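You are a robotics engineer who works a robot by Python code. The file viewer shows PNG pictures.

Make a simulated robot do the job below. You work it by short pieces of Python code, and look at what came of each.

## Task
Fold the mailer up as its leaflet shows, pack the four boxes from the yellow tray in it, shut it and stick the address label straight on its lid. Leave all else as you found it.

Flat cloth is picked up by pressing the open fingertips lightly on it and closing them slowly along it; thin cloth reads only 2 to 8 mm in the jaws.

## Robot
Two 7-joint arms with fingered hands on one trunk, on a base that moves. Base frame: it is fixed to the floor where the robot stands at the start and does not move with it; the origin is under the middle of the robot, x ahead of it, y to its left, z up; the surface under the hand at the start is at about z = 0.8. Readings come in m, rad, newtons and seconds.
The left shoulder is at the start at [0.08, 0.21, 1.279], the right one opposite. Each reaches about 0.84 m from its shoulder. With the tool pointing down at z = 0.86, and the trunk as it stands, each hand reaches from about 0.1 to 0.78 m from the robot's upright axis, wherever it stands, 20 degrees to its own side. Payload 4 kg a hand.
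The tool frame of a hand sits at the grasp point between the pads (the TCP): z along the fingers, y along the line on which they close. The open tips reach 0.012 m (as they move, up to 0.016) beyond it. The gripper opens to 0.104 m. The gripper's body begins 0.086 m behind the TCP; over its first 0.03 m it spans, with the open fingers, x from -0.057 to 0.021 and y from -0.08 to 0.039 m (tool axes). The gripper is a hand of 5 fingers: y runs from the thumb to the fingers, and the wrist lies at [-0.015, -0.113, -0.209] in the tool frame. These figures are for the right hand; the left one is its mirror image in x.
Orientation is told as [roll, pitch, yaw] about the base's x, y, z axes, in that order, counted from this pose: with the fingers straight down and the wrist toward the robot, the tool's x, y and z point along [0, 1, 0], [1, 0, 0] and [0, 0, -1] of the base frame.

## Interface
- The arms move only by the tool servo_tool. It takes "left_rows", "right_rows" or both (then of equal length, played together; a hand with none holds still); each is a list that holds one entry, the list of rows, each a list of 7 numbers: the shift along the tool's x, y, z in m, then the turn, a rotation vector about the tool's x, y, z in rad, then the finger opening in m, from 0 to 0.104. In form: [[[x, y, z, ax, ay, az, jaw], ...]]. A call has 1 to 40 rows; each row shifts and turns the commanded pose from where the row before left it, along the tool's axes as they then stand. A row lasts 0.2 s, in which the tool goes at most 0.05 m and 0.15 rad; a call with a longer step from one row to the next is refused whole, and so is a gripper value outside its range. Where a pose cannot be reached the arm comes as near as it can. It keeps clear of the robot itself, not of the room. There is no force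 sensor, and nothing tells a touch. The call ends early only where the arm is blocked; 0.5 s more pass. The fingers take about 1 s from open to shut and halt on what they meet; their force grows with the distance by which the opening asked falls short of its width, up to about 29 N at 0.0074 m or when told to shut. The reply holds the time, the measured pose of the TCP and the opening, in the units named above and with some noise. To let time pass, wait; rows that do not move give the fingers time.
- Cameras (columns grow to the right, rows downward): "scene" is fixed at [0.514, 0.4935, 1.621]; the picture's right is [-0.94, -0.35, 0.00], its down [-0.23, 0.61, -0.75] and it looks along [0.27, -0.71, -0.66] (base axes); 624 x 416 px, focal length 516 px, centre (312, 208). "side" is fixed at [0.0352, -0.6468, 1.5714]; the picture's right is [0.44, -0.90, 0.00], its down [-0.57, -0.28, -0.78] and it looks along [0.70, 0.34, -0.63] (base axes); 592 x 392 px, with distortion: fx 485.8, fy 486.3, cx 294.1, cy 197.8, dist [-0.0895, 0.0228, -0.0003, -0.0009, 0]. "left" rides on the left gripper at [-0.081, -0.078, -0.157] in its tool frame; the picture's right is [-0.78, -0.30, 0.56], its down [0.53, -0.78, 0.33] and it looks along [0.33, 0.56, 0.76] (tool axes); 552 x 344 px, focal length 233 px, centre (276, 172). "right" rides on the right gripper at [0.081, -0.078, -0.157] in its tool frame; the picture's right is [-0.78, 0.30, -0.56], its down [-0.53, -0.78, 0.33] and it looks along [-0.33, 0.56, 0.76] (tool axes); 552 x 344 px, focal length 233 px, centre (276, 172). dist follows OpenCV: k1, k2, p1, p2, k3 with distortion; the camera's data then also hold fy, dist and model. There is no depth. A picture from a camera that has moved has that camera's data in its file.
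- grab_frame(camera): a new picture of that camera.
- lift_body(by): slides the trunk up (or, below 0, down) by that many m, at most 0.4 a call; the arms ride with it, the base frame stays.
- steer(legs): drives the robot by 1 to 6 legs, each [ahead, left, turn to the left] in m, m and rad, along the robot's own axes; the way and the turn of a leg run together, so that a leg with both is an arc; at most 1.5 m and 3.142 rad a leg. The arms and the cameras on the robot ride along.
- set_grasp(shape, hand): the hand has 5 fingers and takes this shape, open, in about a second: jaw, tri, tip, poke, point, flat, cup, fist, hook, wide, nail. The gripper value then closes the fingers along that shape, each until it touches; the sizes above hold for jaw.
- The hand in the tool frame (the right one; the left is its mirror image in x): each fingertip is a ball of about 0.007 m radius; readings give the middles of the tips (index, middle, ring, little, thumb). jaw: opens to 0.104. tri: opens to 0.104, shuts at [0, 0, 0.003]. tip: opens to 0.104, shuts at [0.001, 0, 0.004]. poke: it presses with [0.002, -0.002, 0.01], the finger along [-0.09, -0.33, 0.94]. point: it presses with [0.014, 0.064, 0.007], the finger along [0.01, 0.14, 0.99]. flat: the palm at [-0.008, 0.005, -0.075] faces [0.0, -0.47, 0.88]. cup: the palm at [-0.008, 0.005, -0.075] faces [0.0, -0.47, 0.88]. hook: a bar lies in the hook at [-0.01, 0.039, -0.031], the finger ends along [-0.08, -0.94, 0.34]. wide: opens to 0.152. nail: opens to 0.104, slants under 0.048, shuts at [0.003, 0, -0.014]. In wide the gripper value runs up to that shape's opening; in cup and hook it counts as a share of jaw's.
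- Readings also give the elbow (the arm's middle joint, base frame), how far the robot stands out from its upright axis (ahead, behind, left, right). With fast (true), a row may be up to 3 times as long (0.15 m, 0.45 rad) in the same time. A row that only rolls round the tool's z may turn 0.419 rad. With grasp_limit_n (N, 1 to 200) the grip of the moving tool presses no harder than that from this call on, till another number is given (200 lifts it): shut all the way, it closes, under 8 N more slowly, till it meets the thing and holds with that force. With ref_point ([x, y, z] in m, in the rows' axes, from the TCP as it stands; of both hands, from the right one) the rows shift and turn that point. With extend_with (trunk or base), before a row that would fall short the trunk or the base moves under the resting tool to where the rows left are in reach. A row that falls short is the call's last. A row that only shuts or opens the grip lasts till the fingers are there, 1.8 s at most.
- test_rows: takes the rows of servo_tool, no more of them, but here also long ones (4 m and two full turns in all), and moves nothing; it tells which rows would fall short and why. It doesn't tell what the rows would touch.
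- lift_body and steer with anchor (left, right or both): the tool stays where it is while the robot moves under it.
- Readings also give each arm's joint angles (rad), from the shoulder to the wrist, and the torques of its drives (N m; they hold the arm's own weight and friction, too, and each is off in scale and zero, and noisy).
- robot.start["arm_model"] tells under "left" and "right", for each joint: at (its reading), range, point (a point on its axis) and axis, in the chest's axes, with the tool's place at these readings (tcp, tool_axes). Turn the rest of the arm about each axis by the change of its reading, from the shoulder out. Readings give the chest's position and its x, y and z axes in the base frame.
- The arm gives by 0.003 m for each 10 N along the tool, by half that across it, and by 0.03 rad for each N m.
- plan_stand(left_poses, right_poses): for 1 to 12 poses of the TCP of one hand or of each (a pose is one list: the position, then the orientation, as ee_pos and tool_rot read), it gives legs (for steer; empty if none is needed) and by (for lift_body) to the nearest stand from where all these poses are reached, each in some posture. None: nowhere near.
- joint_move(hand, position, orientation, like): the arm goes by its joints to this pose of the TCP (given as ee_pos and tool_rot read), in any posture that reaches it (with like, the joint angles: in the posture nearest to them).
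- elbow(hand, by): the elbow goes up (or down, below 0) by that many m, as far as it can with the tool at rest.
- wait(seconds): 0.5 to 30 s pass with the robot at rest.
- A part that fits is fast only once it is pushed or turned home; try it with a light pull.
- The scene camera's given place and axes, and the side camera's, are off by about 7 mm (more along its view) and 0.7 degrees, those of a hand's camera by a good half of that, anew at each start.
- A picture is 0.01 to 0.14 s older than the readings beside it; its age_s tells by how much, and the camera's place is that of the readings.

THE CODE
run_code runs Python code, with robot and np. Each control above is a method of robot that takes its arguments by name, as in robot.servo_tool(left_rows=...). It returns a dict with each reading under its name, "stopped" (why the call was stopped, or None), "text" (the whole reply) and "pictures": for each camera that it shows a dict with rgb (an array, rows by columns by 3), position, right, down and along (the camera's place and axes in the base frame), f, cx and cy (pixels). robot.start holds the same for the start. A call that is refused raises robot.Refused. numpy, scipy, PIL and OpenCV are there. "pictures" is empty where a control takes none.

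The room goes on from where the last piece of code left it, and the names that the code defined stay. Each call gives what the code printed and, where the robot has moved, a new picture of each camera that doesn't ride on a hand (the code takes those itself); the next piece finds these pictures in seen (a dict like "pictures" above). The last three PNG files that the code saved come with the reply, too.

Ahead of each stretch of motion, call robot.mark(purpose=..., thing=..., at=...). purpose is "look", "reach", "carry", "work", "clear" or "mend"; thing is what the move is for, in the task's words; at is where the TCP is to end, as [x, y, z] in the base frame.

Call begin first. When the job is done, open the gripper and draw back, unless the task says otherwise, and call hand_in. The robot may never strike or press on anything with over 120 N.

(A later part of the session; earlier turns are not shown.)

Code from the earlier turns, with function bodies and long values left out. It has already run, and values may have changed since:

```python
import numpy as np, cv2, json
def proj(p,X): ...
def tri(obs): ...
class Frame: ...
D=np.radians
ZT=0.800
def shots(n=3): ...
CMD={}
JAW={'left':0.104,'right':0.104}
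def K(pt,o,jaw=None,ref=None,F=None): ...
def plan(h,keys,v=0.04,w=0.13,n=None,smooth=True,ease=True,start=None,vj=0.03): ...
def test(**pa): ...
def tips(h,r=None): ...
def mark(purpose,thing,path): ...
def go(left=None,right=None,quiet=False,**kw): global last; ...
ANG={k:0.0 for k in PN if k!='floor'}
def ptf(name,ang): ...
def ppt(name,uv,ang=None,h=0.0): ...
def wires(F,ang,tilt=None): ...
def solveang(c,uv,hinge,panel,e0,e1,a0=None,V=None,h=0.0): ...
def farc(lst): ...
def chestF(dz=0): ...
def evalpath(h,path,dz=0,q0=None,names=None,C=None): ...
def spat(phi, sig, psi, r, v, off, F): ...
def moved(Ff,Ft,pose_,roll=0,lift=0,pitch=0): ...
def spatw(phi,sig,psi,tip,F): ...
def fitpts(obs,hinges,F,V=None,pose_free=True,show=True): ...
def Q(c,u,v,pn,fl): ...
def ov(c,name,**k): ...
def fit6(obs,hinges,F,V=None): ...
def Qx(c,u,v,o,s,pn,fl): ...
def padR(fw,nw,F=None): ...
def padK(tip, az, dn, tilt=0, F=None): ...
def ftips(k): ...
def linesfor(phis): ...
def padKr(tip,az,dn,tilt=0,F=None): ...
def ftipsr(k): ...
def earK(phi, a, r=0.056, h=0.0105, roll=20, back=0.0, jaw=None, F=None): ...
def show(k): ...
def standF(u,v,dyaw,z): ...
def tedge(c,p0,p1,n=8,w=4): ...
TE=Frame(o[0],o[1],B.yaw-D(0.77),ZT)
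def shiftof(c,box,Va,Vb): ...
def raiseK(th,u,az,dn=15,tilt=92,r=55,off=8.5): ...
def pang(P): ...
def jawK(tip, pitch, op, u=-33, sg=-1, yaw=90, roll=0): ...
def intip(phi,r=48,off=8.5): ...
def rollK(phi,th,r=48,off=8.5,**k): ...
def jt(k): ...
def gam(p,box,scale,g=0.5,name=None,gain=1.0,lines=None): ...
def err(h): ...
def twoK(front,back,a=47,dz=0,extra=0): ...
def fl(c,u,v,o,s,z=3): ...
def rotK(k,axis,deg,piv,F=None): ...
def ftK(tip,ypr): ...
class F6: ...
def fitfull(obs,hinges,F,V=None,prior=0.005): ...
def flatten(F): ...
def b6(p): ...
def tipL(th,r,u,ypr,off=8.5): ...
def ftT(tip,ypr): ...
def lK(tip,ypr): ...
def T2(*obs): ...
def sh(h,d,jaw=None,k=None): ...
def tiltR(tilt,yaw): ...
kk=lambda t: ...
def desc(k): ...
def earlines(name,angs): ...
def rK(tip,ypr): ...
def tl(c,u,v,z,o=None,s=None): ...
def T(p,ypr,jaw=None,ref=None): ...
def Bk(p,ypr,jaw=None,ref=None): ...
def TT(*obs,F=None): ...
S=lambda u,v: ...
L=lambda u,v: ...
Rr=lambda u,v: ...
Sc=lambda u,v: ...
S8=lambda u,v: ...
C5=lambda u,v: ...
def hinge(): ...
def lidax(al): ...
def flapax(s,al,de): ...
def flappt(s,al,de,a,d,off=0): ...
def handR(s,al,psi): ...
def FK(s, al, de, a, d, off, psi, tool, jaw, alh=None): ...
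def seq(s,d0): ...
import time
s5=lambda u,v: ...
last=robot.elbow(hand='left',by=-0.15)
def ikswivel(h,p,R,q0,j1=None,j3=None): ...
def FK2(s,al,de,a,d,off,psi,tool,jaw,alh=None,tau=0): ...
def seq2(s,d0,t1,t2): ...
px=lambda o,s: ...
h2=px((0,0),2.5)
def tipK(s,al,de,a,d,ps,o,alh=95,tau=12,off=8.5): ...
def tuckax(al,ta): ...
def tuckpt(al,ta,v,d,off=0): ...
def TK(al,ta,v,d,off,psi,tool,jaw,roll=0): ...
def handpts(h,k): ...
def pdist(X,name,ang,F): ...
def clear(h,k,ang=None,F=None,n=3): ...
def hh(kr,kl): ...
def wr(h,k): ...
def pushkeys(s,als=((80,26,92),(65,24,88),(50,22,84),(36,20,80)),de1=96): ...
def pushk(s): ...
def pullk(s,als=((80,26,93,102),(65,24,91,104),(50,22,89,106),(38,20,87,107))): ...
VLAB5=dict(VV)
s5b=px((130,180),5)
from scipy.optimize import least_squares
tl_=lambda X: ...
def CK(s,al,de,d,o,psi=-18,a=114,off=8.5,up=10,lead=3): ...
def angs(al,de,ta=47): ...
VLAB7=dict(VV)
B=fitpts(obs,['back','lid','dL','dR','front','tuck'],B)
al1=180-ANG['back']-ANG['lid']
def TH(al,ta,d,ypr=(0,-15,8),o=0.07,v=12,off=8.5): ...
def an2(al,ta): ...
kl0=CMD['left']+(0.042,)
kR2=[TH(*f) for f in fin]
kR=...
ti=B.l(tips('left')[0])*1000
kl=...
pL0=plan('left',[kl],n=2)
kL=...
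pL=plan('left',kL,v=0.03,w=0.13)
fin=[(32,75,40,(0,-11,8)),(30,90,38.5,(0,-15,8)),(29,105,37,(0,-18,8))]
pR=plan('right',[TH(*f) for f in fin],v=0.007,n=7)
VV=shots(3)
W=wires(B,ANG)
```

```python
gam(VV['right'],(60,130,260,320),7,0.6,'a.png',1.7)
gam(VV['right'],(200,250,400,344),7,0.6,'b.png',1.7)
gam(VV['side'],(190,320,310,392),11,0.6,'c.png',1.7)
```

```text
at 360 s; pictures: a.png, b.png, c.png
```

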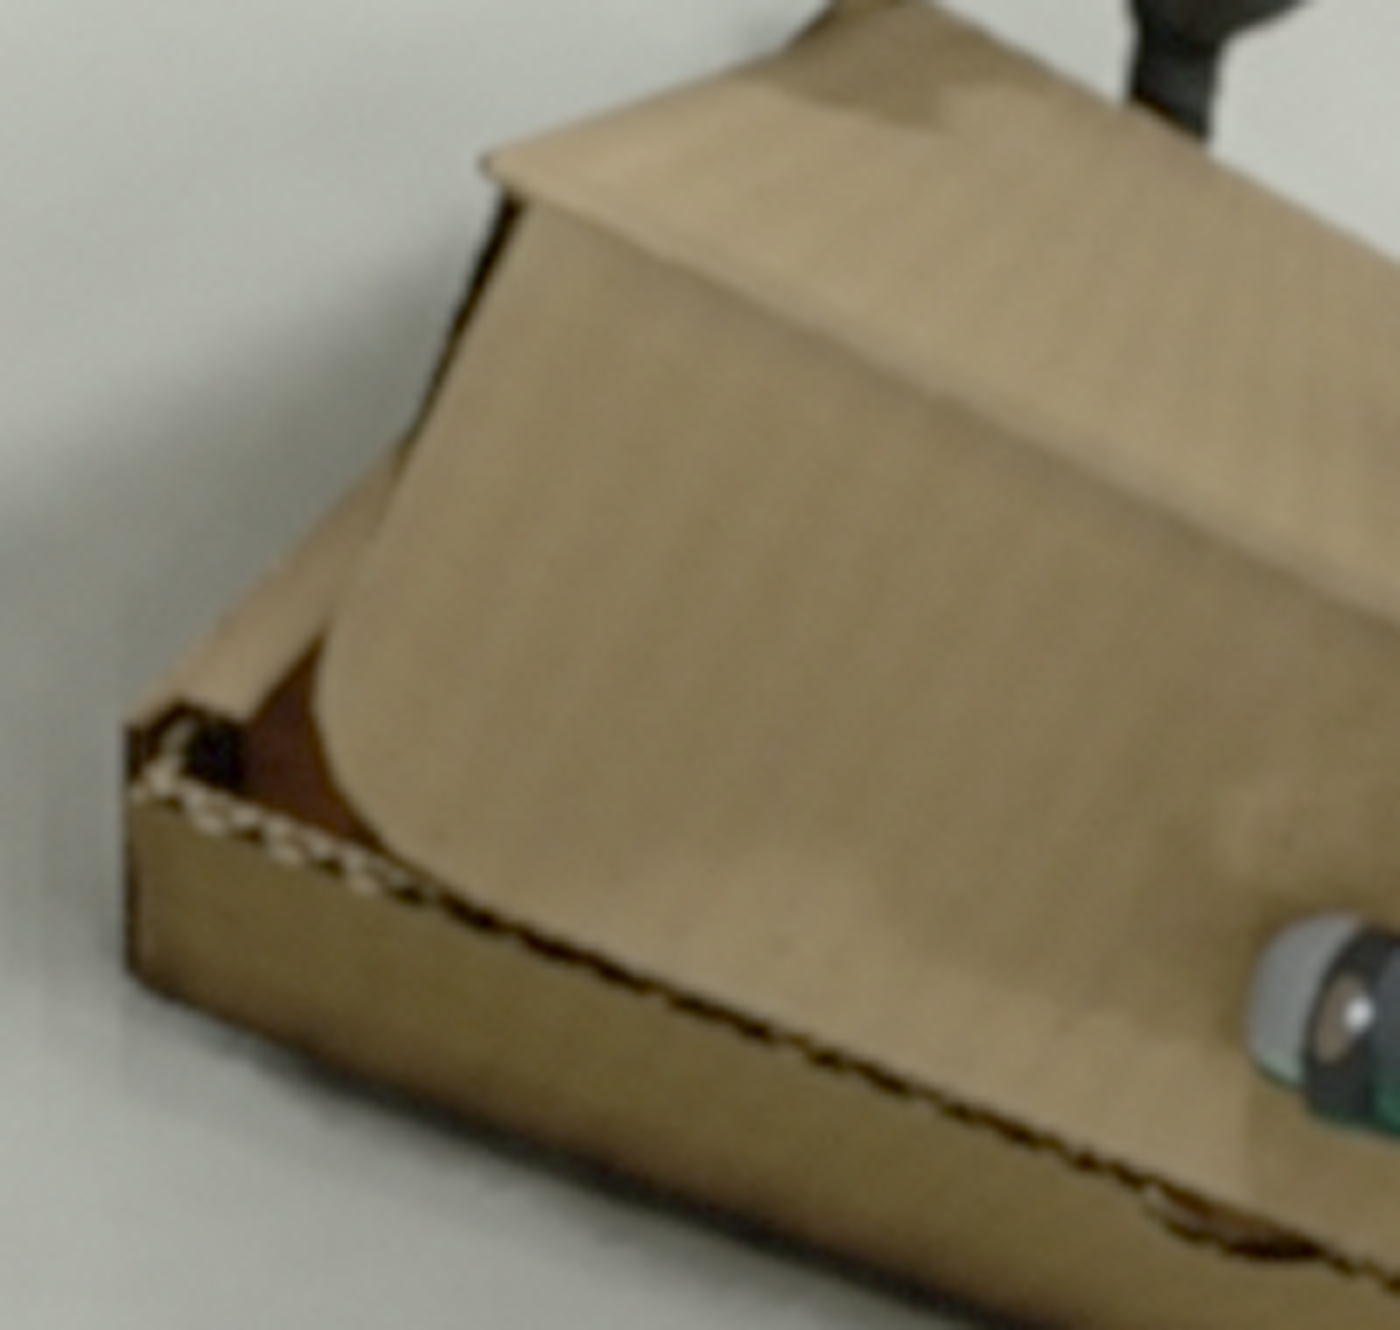

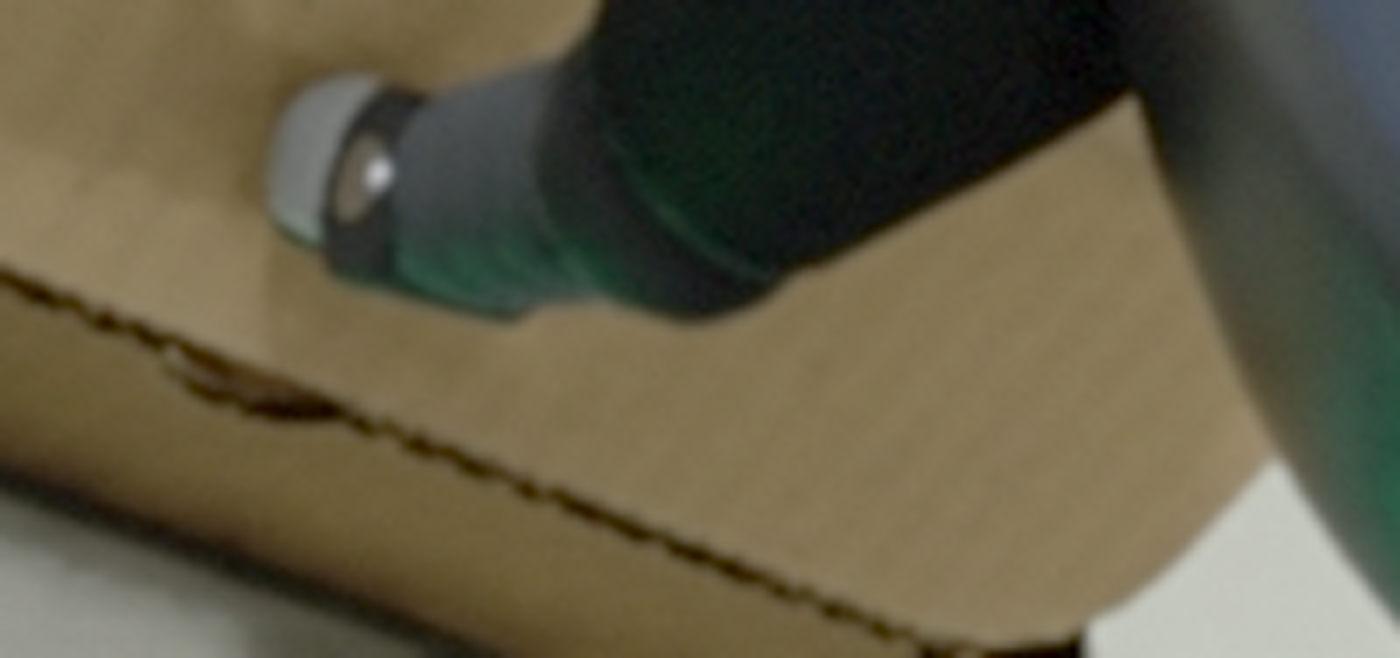

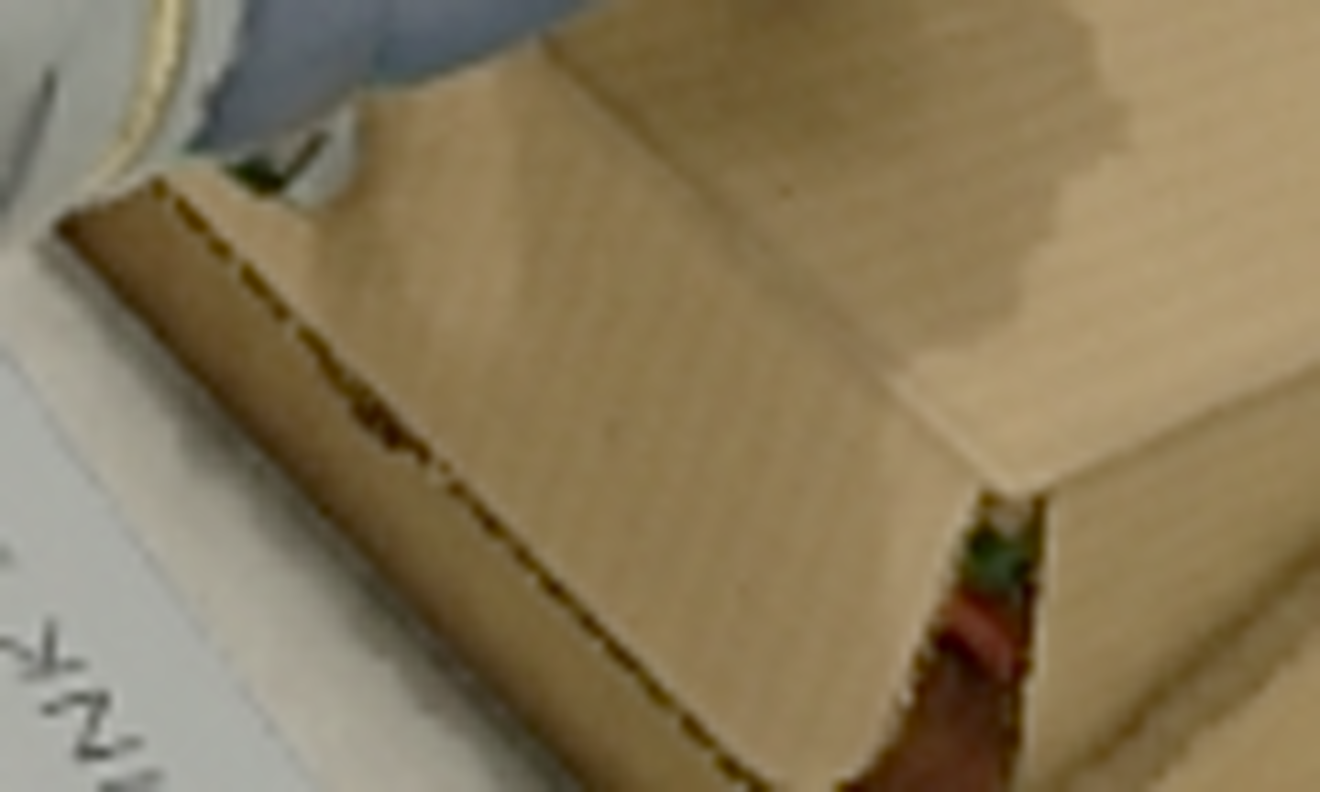

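```python
ov('left','a.png'); gam(VV['scene'],(455,235,520,305),16,0.55,'b.png',1.8)
```

```text
at 360 s; pictures: a.png, b.png
```

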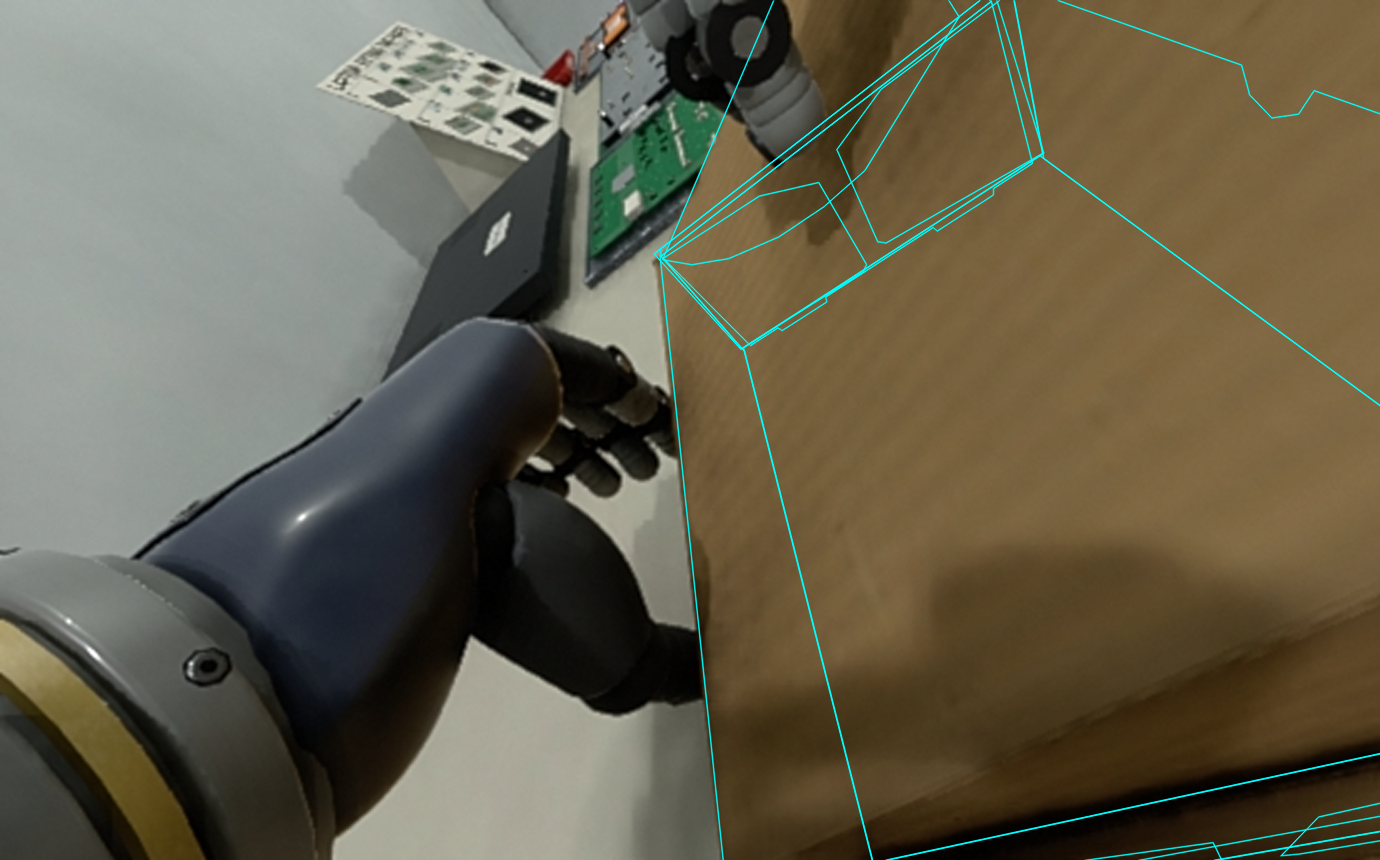

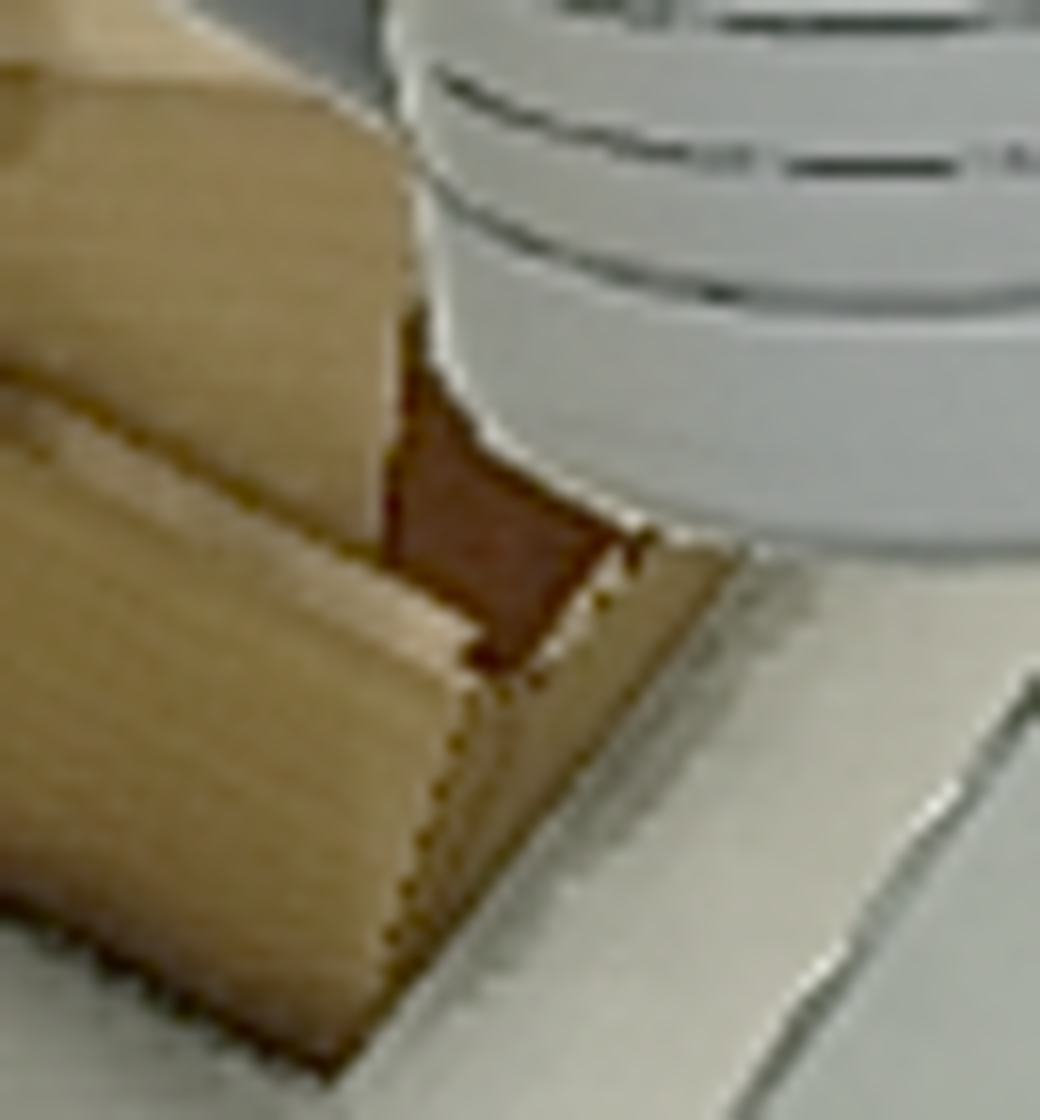

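```python
r7=px((60,130),7); r7b=px((200,250),7); s11=px((190,320),11); c16=px((455,235),16); c7=px((395,150),7)
def fitmix(pts,lns,hinges,F,an0=None):
    an0=dict(an0 or ANG); a0=np.array([an0[h] for h in hinges],float)
    def f(x):
        Fx=Frame(F.o[0]+x[0]/1000,F.o[1]+x[1]/1000,F.yaw+D(x[2]),ZT); an=dict(an0); an.update(zip(hinges,x[3:])); r=[]
        for c,uv,pn,fl_ in pts: r+=list(proj(VV[c],Fx.w(ppt(pn,fl_,an)))-uv)
        for c,uv,pn,f1,f2,h_ in lns:
            a,b=proj(VV[c],Fx.w(ppt(pn,[f1,f2],an,h=h_/1000))); d=(b-a)/np.linalg.norm(b-a); r.append((uv-a)@[-d[1],d[0]])
        return np.r_[r,x[:3]*0.02,0.01*(x[3:]-a0)]
    s=least_squares(f,np.r_[0,0,0,a0],loss='soft_l1'); x=s.x; an=dict(an0); an.update({h:round(float(a),1) for h,a in zip(hinges,x[3:])})
    Fx=Frame(F.o[0]+x[0]/1000,F.o[1]+x[1]/1000,F.yaw+D(x[2]),ZT)
    print('shift',(F.l(Fx.o)[:2]*1000).round(1),round(x[2],2),{h:an[h] for h in hinges},'res',s.fun[:-len(x)].round(1)); return Fx,an
pts=[('right',r7(487,163),'lid',(315.6,114.2)),('right',r7(140,785),'front',(-156.5,122.4)),('side',s11(1020,490),'lid',(315.6,-114.2)),('side',s5b(298,490),'lid',(315.6,114.2)),('side',s5b(1104,804),'outR',(83,-201.2)),('side',s5b(612,409),'outL',(83,201.2)),('scene',c16(330,1075),'outL',(-83,125.7)),('scene',c7(111,619),'outL',(83,201.2)),('scene',c16(470,682),'outL',(-83,201.2))]
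tipl=lambda c,uv:(c,uv,'tuck',(384,94),(384,-94),-1.5); hl=lambda c,uv:(c,uv,'back',(156.3,100),(156.3,-100),-1.0)
lns=[tipl('right',r7(450,893)),tipl('right',r7(900,1075)),tipl('right',r7b(800,590)),tipl('side',s11(300,318)),tipl('side',s11(700,712)),
 ('right',r7(440,400),'tuck',(320,109.3),(368,109.3),-1.5),('right',r7(345,590),'tuck',(320,109.3),(368,109.3),-1.5),('side',s11(925,665),'tuck',(320,-109.3),(368,-109.3),-1.5),('right',r7b(1270,465),'tuck',(320,-109.3),(368,-109.3),-1.5),
 hl('left',h2(668,400)),hl('left',h2(718,850)),hl('side',s5b(950,693)),hl('right',r7(1050,65)),('scene',c16(385,500),'dL',(287,180),(309,114.2),0),('scene',c16(560,640),'front',(-156.5,122),(-156.5,20),0)]
Bx,an=fitmix(pts,lns,['back','lid','tuck','front'],B)
print('alpha',180-an['back']-an['lid'],'tip',(ppt('tuck',(384,0),an)*1000).round(1),'wall top',(ppt('front',(-156.5,50),an)*1000).round(1),'crease',(ppt('lid',(315.6,0),an)*1000).round(1),'hinge',(ppt('back',(156.3,0),an)*1000).round(1))
print('thumb',(Bx.l(tips('right')[4])*1000).round(1))
```

```text
shift [3.8 1.7] 0.83 {'back': 92.6, 'lid': 59.4, 'tuck': 92.5, 'front': 84.3} res [ 0.3 -0.1 -0.5 -1.  -1.4  0.5 -1.2  0.2  0.3 -1.2  0.1 -0.9  1.   0.7 -0.7  0.   0.5  0.2 -0.4  0.4  1.8 -0.8 -1.6  0.2  0.8 -2.3  0.5  0.1  0.4  0.7  0.3 -2.1 -0.8]
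alpha 28.000000000000007 tip [-92.2   0.   89.5] wall top [-88.8  50.   76.3] crease [-62.8   0.  151.2] hinge [77.9  0.  76.4]
thumb [-84.1  12.9 121.4]
at 360 s; pictures: none, as the robot has not moved
```

```python
B=Bx; ANG.update(an)
k1=sh('right',(7,0,-2)); th=B.l(tips('right')[4])*1000+[7,0,-2]; H=hinge()
def arc(deg): 
    r=th-H; a=D(deg); return np.array([r[0]*np.cos(a)-r[2]*np.sin(a),r[1],r[0]*np.sin(a)+r[2]*np.cos(a)])-r
ks=[k1]+[sh('right',arc(g),k=k1) for g in (4,8,11)]
print([arc(g).round(1) for g in (4,8,11)])
pR=plan('right',ks,v=0.006,n=8)
mark('work',"tuck flap of the mailer's lid",pR)
go(right=pR)
time.sleep(0.6); VV=shots(3); ANG.update(an2(17,101)); W=wires(B,ANG)
gam(VV['side'],(130,220,400,392),5,0.7,'a.png',1.3,lines=W)
gam(VV['right'],(40,110,400,344),4,0.6,'b.png',1.6)
gam(VV['scene'],(395,200,570,310),7,0.6,'c.png',1.7,lines=W)
for h in ('left','right'): print(last[h+'_fingertips'],(B.l(tips(h))*1000).round(0).tolist())
```

```text
[array([ -2.6,   0. , -10.9]), array([ -4.5,   0. , -22. ]), array([ -5.4,   0. , -30.4])]
t 362.4 chest z 1.2794
left tcp [92.6 18.5 58.2] ypr [-87.1 -14.9  -0.3] err [ 0.6  1.5 -0.8] [ 0.1  0.3 -0.4] gap 0.0595 q [ 0.27  1.18 -1.85  0.6  -0.51  0.96  1.41] tau [-0.08, 8.41, 2.61, 3.36, 0.81, 1.04, 0.33]
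right tcp [-41.1  10.3 106. ] ypr [ -0.8 -17.8   8.1] err [-2.1 -0.2  2.5] [0.1 0.2 0. ] gap 0.0712 q [ 0.52  0.73 -1.89  1.81 -0.28 -1.36  1.62] tau [0.5, 7.31, 4.29, 2.69, -1.38, 0.01, 0.01]
[[-0.006, 0.0367, 0.0043], [0.0114, 0.0369, 0.0039], [0.0271, 0.0368, -0.0002], [0.0416, 0.0386, -0.0116], [-0.0003, -0.0379, 0.0028]] [[88.0, -18.0, 64.0], [106.0, -18.0, 64.0], [121.0, -16.0, 68.0], [136.0, -14.0, 79.0], [90.0, 54.0, 46.0]]
[[0.0065, 0.0427, 0.0039], [-0.0099, 0.0434, 0.0037], [-0.0278, 0.0432, -0.0002], [-0.043, 0.0444, -0.0137], [0.0003, -0.0413, 0.0022]] [[1.0, 17.0, 116.0], [2.0, 0.0, 114.0], [1.0, -18.0, 116.0], [-2.0, -35.0, 127.0], [-80.0, 11.0, 91.0]]
at 362 s; pictures: scene, side, a.png, b.png, c.png
```

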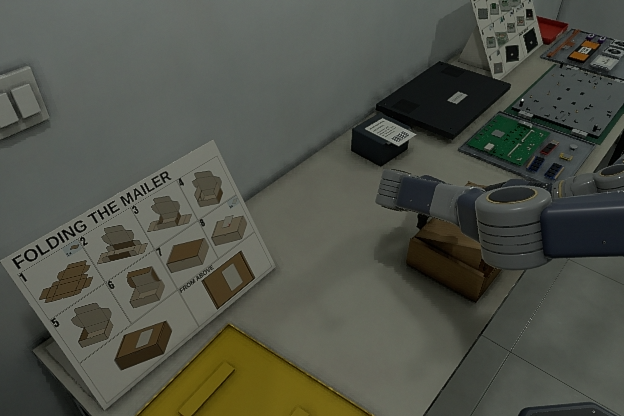

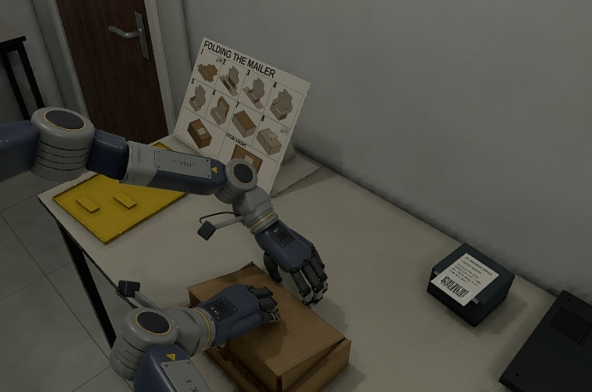

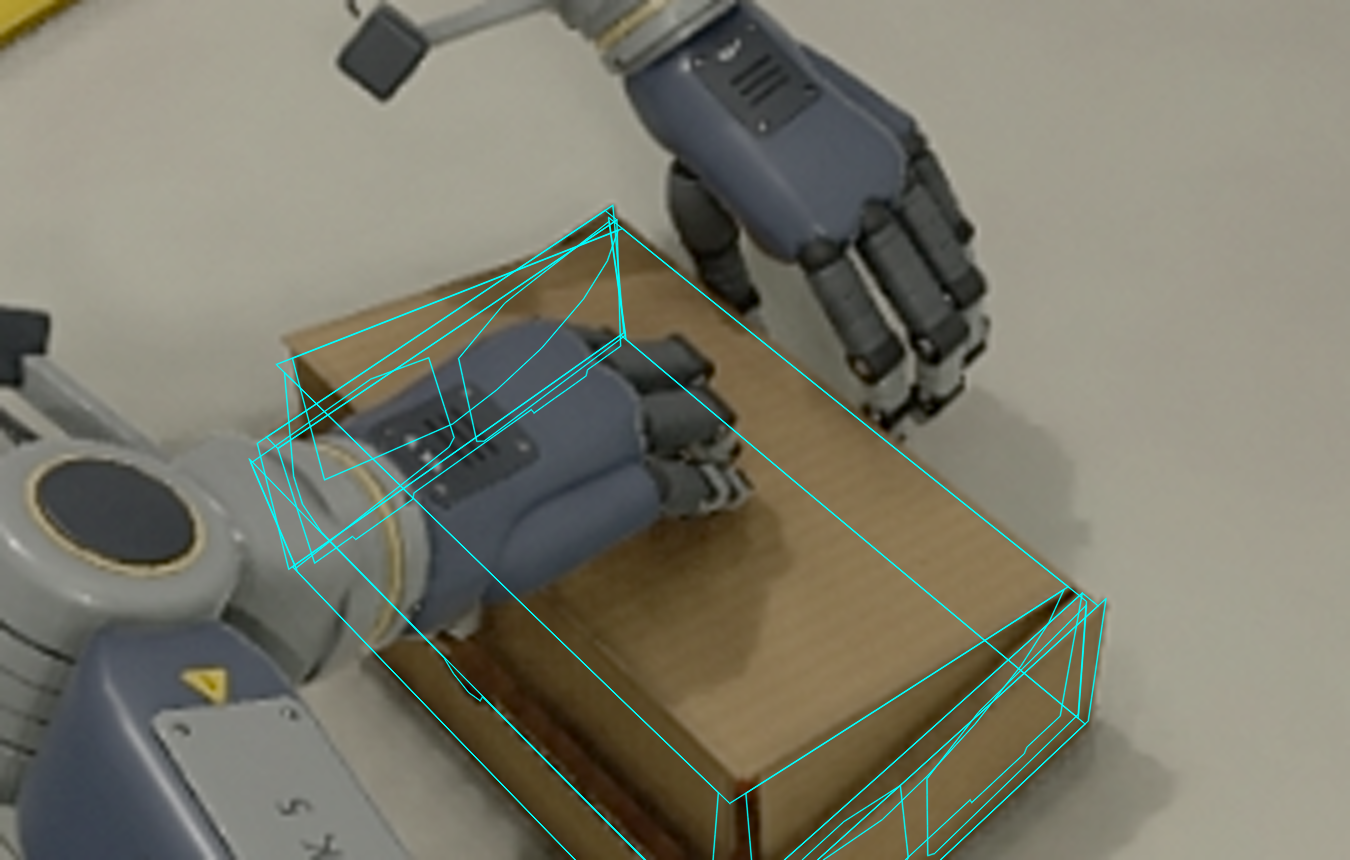

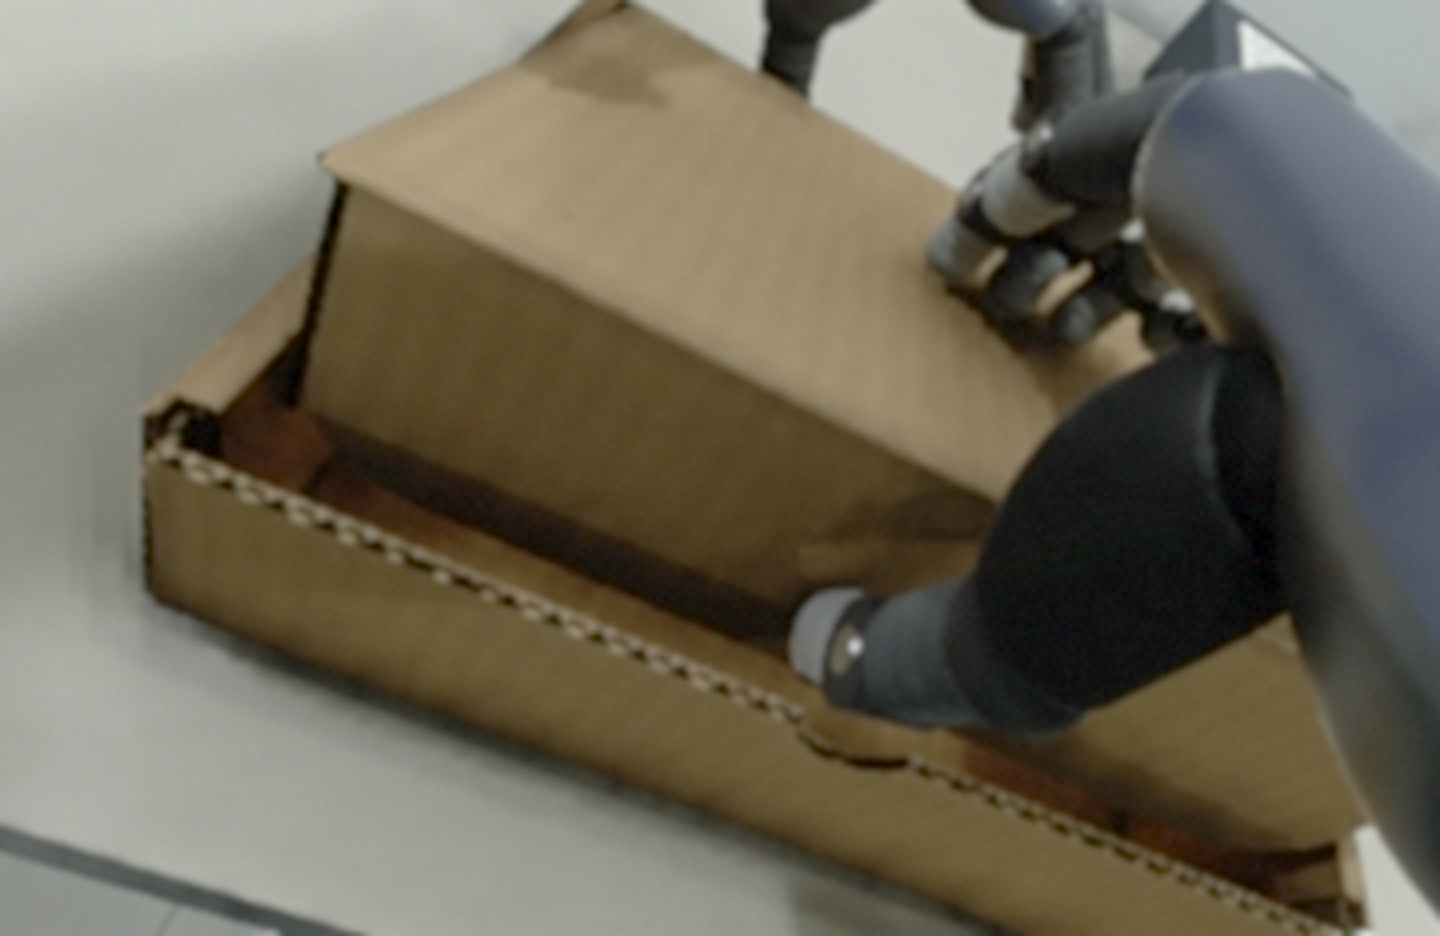

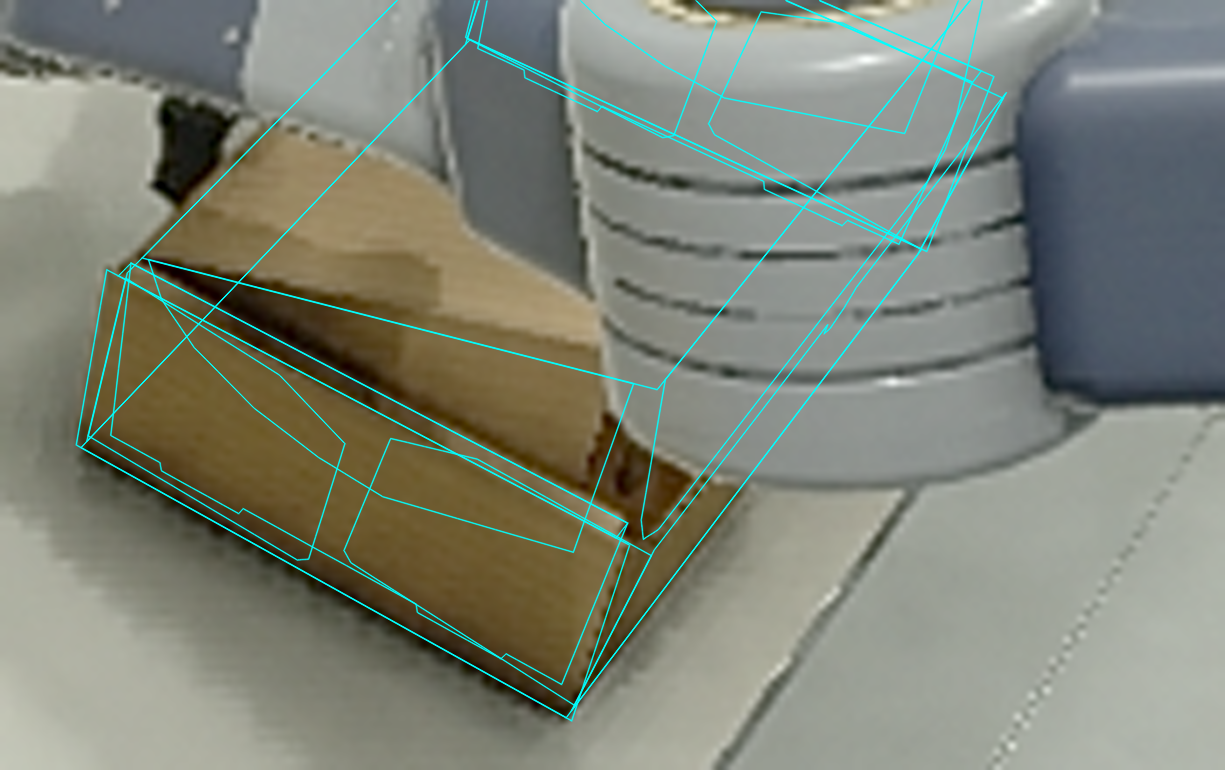

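```python
def FT(u,z,pit,o,v=0,roll=6): return K(np.array([u,v,z])/1000,(0,pit,roll),jaw=o,ref=np.array([-11,o*500+7.5,4])/1000)
ks=[FT(3,103,-10,0.075),FT(-3,92.5,-4,0.09),FT(-7,84,-2,0.092),FT(-8,78.5,-2,0.092)]
for k,al in zip(ks,(14,7,1,-1)): print(desc(k)[:3],clear('right',k,an2(al,100-0.7*(14-al))))
pR=plan('right',ks,v=0.006,w=0.06,vj=0.008,n=9)
kL=[sh('left',(10,0,6)),Bk((104,50,115),(-85,-15,0),0.04),Bk((75,130,160),(-79,-15,0),0.02),Bk((35,185,170),(-75,-15,0),0.0)]
pL=plan('left',kL,v=0.03); print([clear('left',k,an2(3,90))[0] for k in pL])
pL=[CMD['left']+(JAW['left'],)]*6+pL
test(left=pL,right=pR)
mark('work',"mailer's lid",pR)
go(left=pL,right=pR)
time.sleep(0.6); VV=shots(3); ANG.update(an2(0,88)); W=wires(B,ANG)
gam(VV['side'],(130,220,400,392),5,0.7,'a.png',1.3,lines=W)
gam(VV['right'],(40,110,400,344),4,0.6,'b.png',1.6)
ov('left','c.png')
for h in ('right',): print(last[h+'_fingertips'],(B.l(tips(h))*1000).round(0).tolist())
```

```text
([-42.2, 10.5, 100.2], [-0.0, -10.0, 6.0], 0.075) [(-2, 'lid', 'mid'), (-1, 'tuck', 'th'), (4, 'front', 'th')]
([-55.7, 10.5, 94.0], [0.0, -4.0, 6.0], 0.09) [(-3, 'lid', 'mid'), (13, 'front', 'th'), (18, 'tuck', 'th')]
([-60.6, 10.5, 87.3], [0.0, -2.0, 6.0], 0.092) [(-3, 'lid', 'mid'), (17, 'front', 'th'), (24, 'tuck', 'th')]
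([-61.6, 10.5, 81.8], [0.0, -2.0, 6.0], 0.092) [(-5, 'lid', 'mid'), (17, 'front', 'th'), (25, 'tuck', 'th')]
[(13, 'back', 'idx'), (20, 'back', 'th'), (30, 'back', 'th'), (43, 'back', 'th'), (55, 'outL', 'th'), (68, 'outL', 'th'), (80, 'outL', 'idx'), (90, 'outL', 'idx'), (95, 'outL', 'idx')]
left 15 every row is in reach
right 9 every row is in reach
t 365.9 chest z 1.277
left tcp [ 34.4 184.3 171. ] ypr [-75.4 -14.7   0. ] err [-0.6 -0.7  1. ] [ 0.3  0.1 -0.4] gap 0.0001 q [ 0.94  1.5  -1.97  1.29 -0.5   0.85  1.59] tau [0.35, 7.58, 5.11, 1.34, 0.65, -0.17, -0.09]
right tcp [-58.5  10.6  86.6] ypr [-0.1 -3.   5.9] err [3.1 0.1 4.8] [-0.1 -1.  -0.1] gap 0.0932 q [ 0.46  0.74 -1.73  1.78  0.06 -1.4   1.46] tau [-0.99, 5.83, 2.39, 3.32, 0.07, 0.08, 0.03]
[[0.0056, 0.0534, 0.0037], [-0.0112, 0.0513, 0.0041], [-0.028, 0.054, 0.0017], [-0.0435, 0.0528, -0.0165], [0.0004, -0.0541, 0.0032]] [[-5.0, 16.0, 86.0], [-7.0, -0.0, 84.0], [-4.0, -17.0, 85.0], [-6.0, -34.0, 101.0], [-112.0, 11.0, 81.0]]
at 366 s; pictures: scene, side, a.png, b.png, c.png
```

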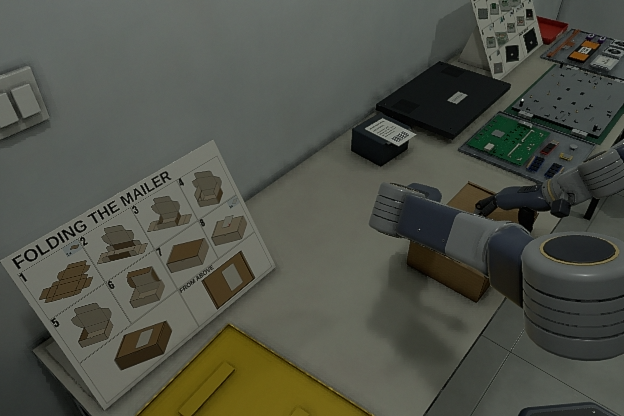

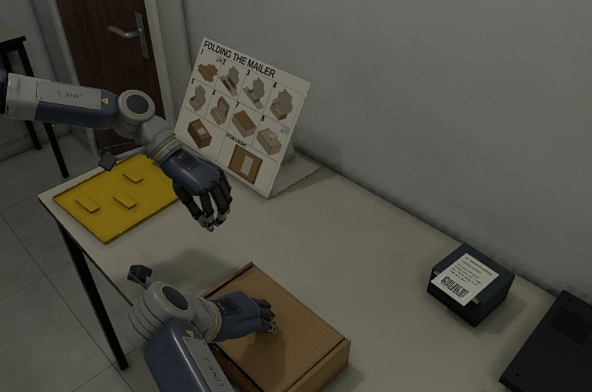

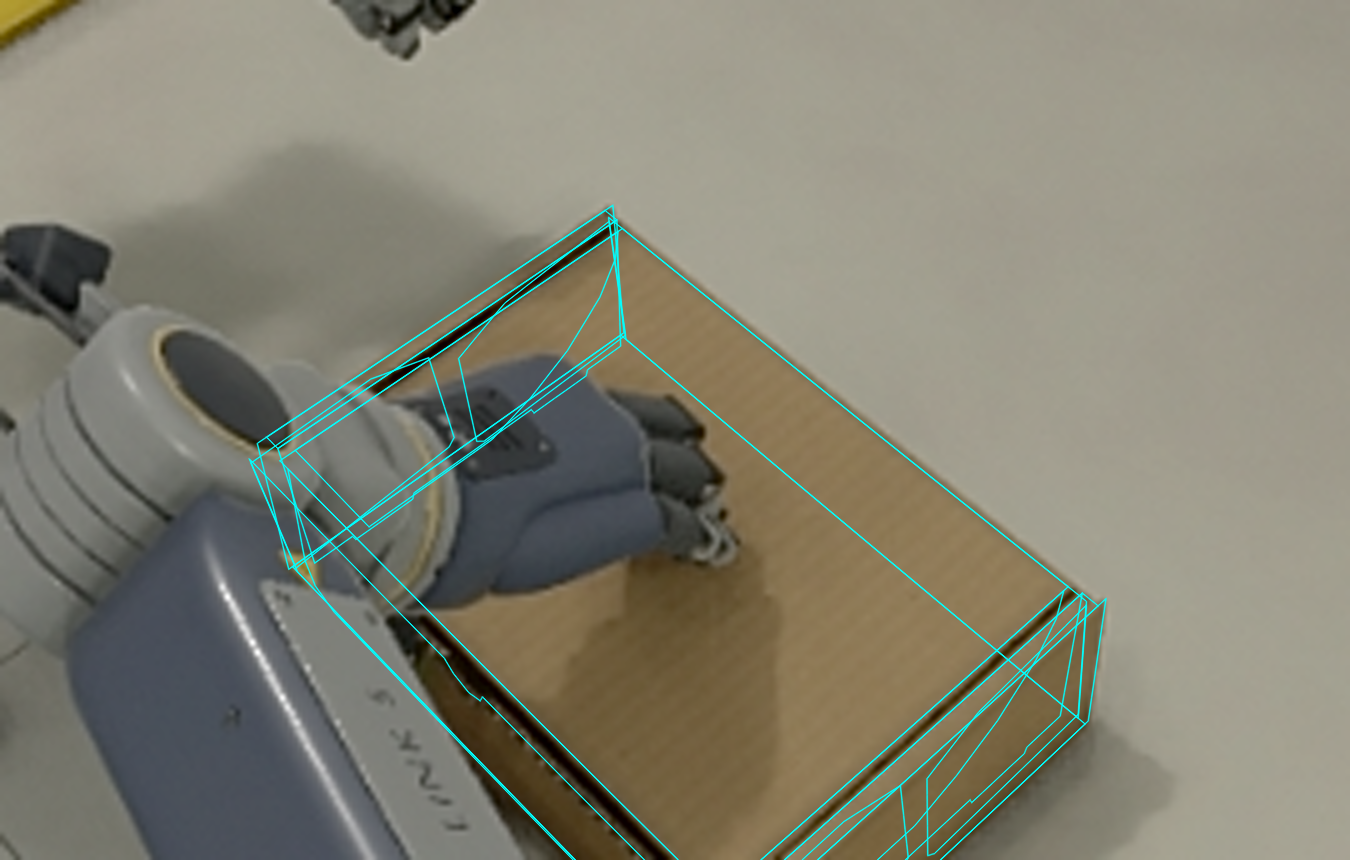

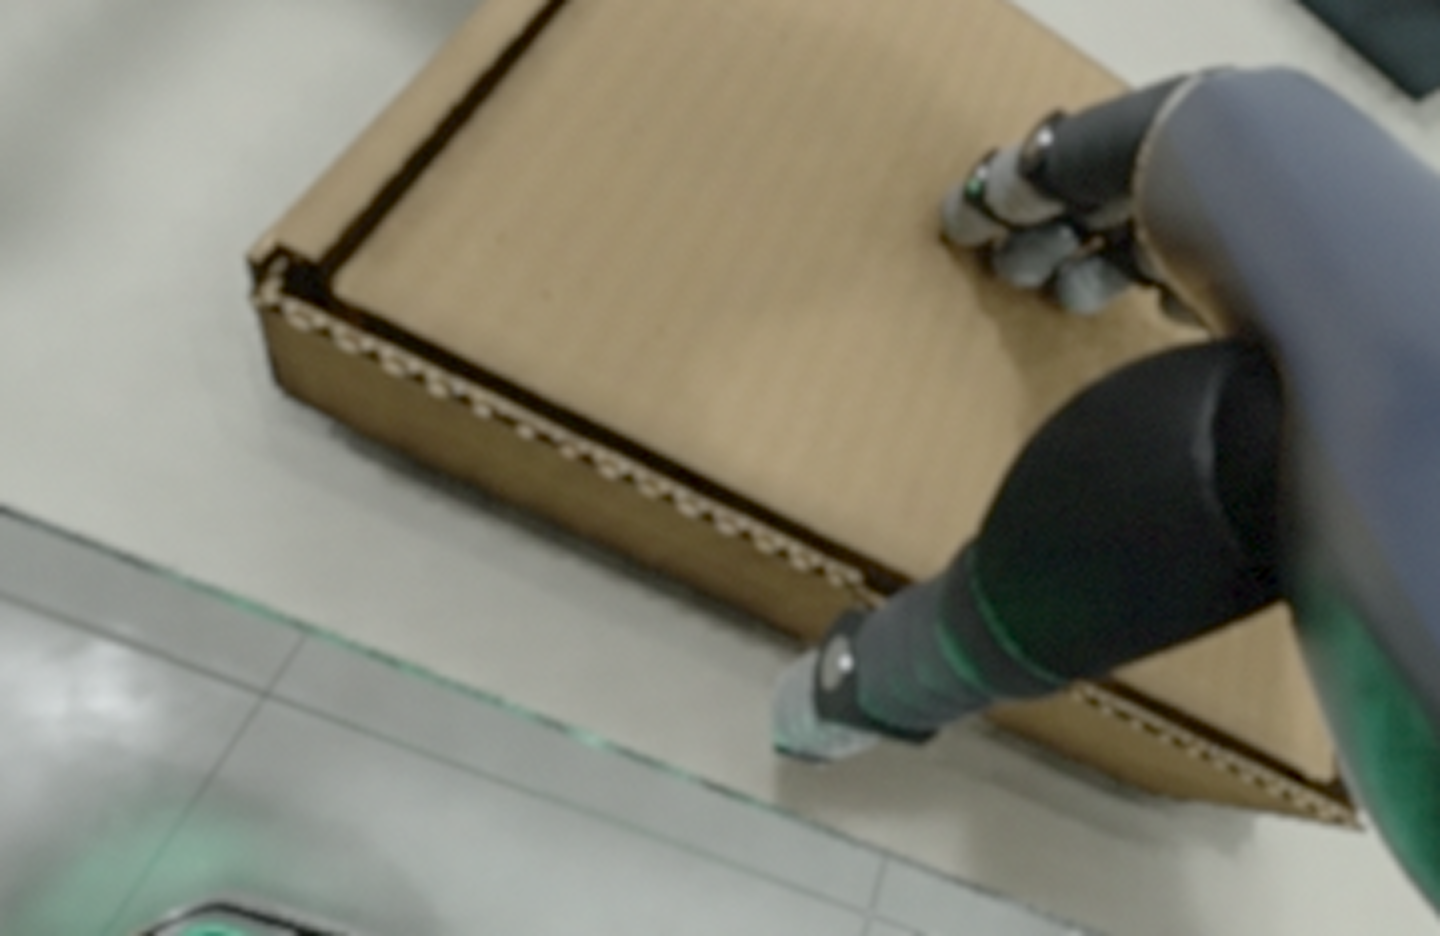

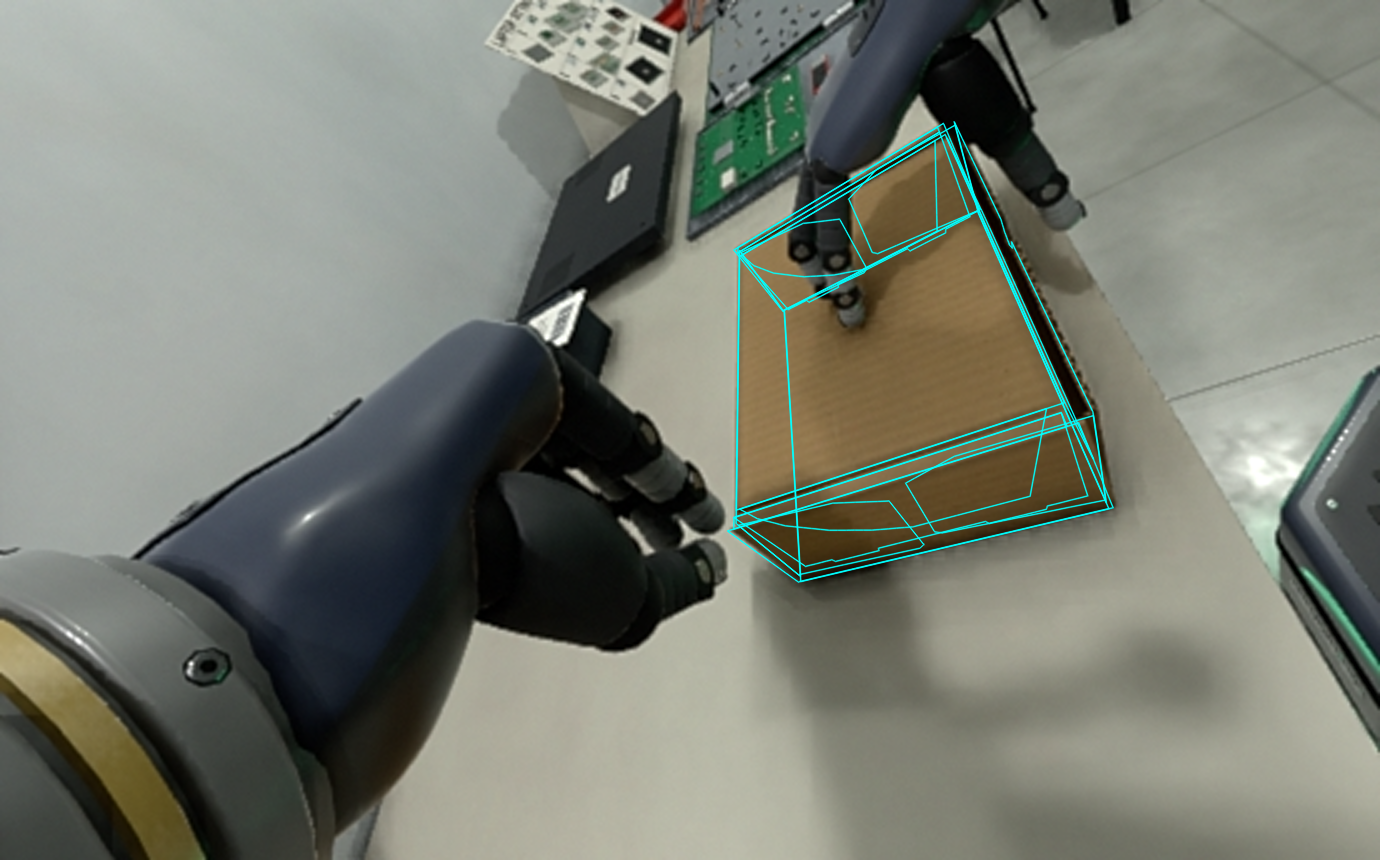

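```python
gam(VLAB7['right'],(410,40,552,165),9,0.8,'a.png',1.2)
gam(VV['side'],(415,230,530,335),11,0.6,'b.png',1.3)
gam(VV['scene'],(340,100,430,175),14,0.6,'c.png',1.5)
s10=px((415,225),10); c13=px((340,100),13)
cor={'BL':[(VLAB7['right'],h2(1143,182)),(VLAB7['left'],h2(617,248)),(VV['side'],s10(515,277)),(VV['scene'],c13(322,375)),(VLAB5['right'],h2(730,198))],
'BR':[(VLAB7['right'],h2(1343,155)),(VLAB7['left'],h2(672,253)),(VV['side'],s10(843,495)),(VV['scene'],c13(553,230)),(VLAB5['right'],h2(794,121))],
'FR':[(VLAB7['right'],h2(1273,335)),(VLAB7['left'],h2(724,340)),(VV['side'],s10(490,815)),(VV['scene'],c13(1000,448)),(VLAB5['right'],h2(846,181))],
'FL':[(VLAB7['right'],h2(1067,330)),(VLAB7['left'],h2(671,335)),(VV['side'],s10(155,567)),(VV['scene'],c13(762,603)),(VLAB5['right'],h2(767,265))]}
LC={}
for n,o in cor.items():
    X,e=tri(o); LC[n]=X; print(n,(TE.l(X)*1000).round(1),(B.l(X)*1000).round(1),np.round(np.array(e)*1000,1))
```

```text
BL [ 520.8 -150.3   76.3] [ 400.3 -157.1   76.3] [1.7 1.8 0.7 1.2 1.5]
BR [ 515.8 -226.9   76.9] [ 395.7 -233.8   76.9] [1.8 5.4 1.4 1.  2.4]
FR [ 400.2 -216.9   74. ] [ 280.  -224.3   74. ] [1.4 0.8 0.8 0.2 1.2]
FL [ 407.1 -140.4   74.1] [ 286.7 -147.8   74.1] [1.5 1.9 0.6 1.1 1.3]
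at 366 s; pictures: a.png, b.png, c.png
```

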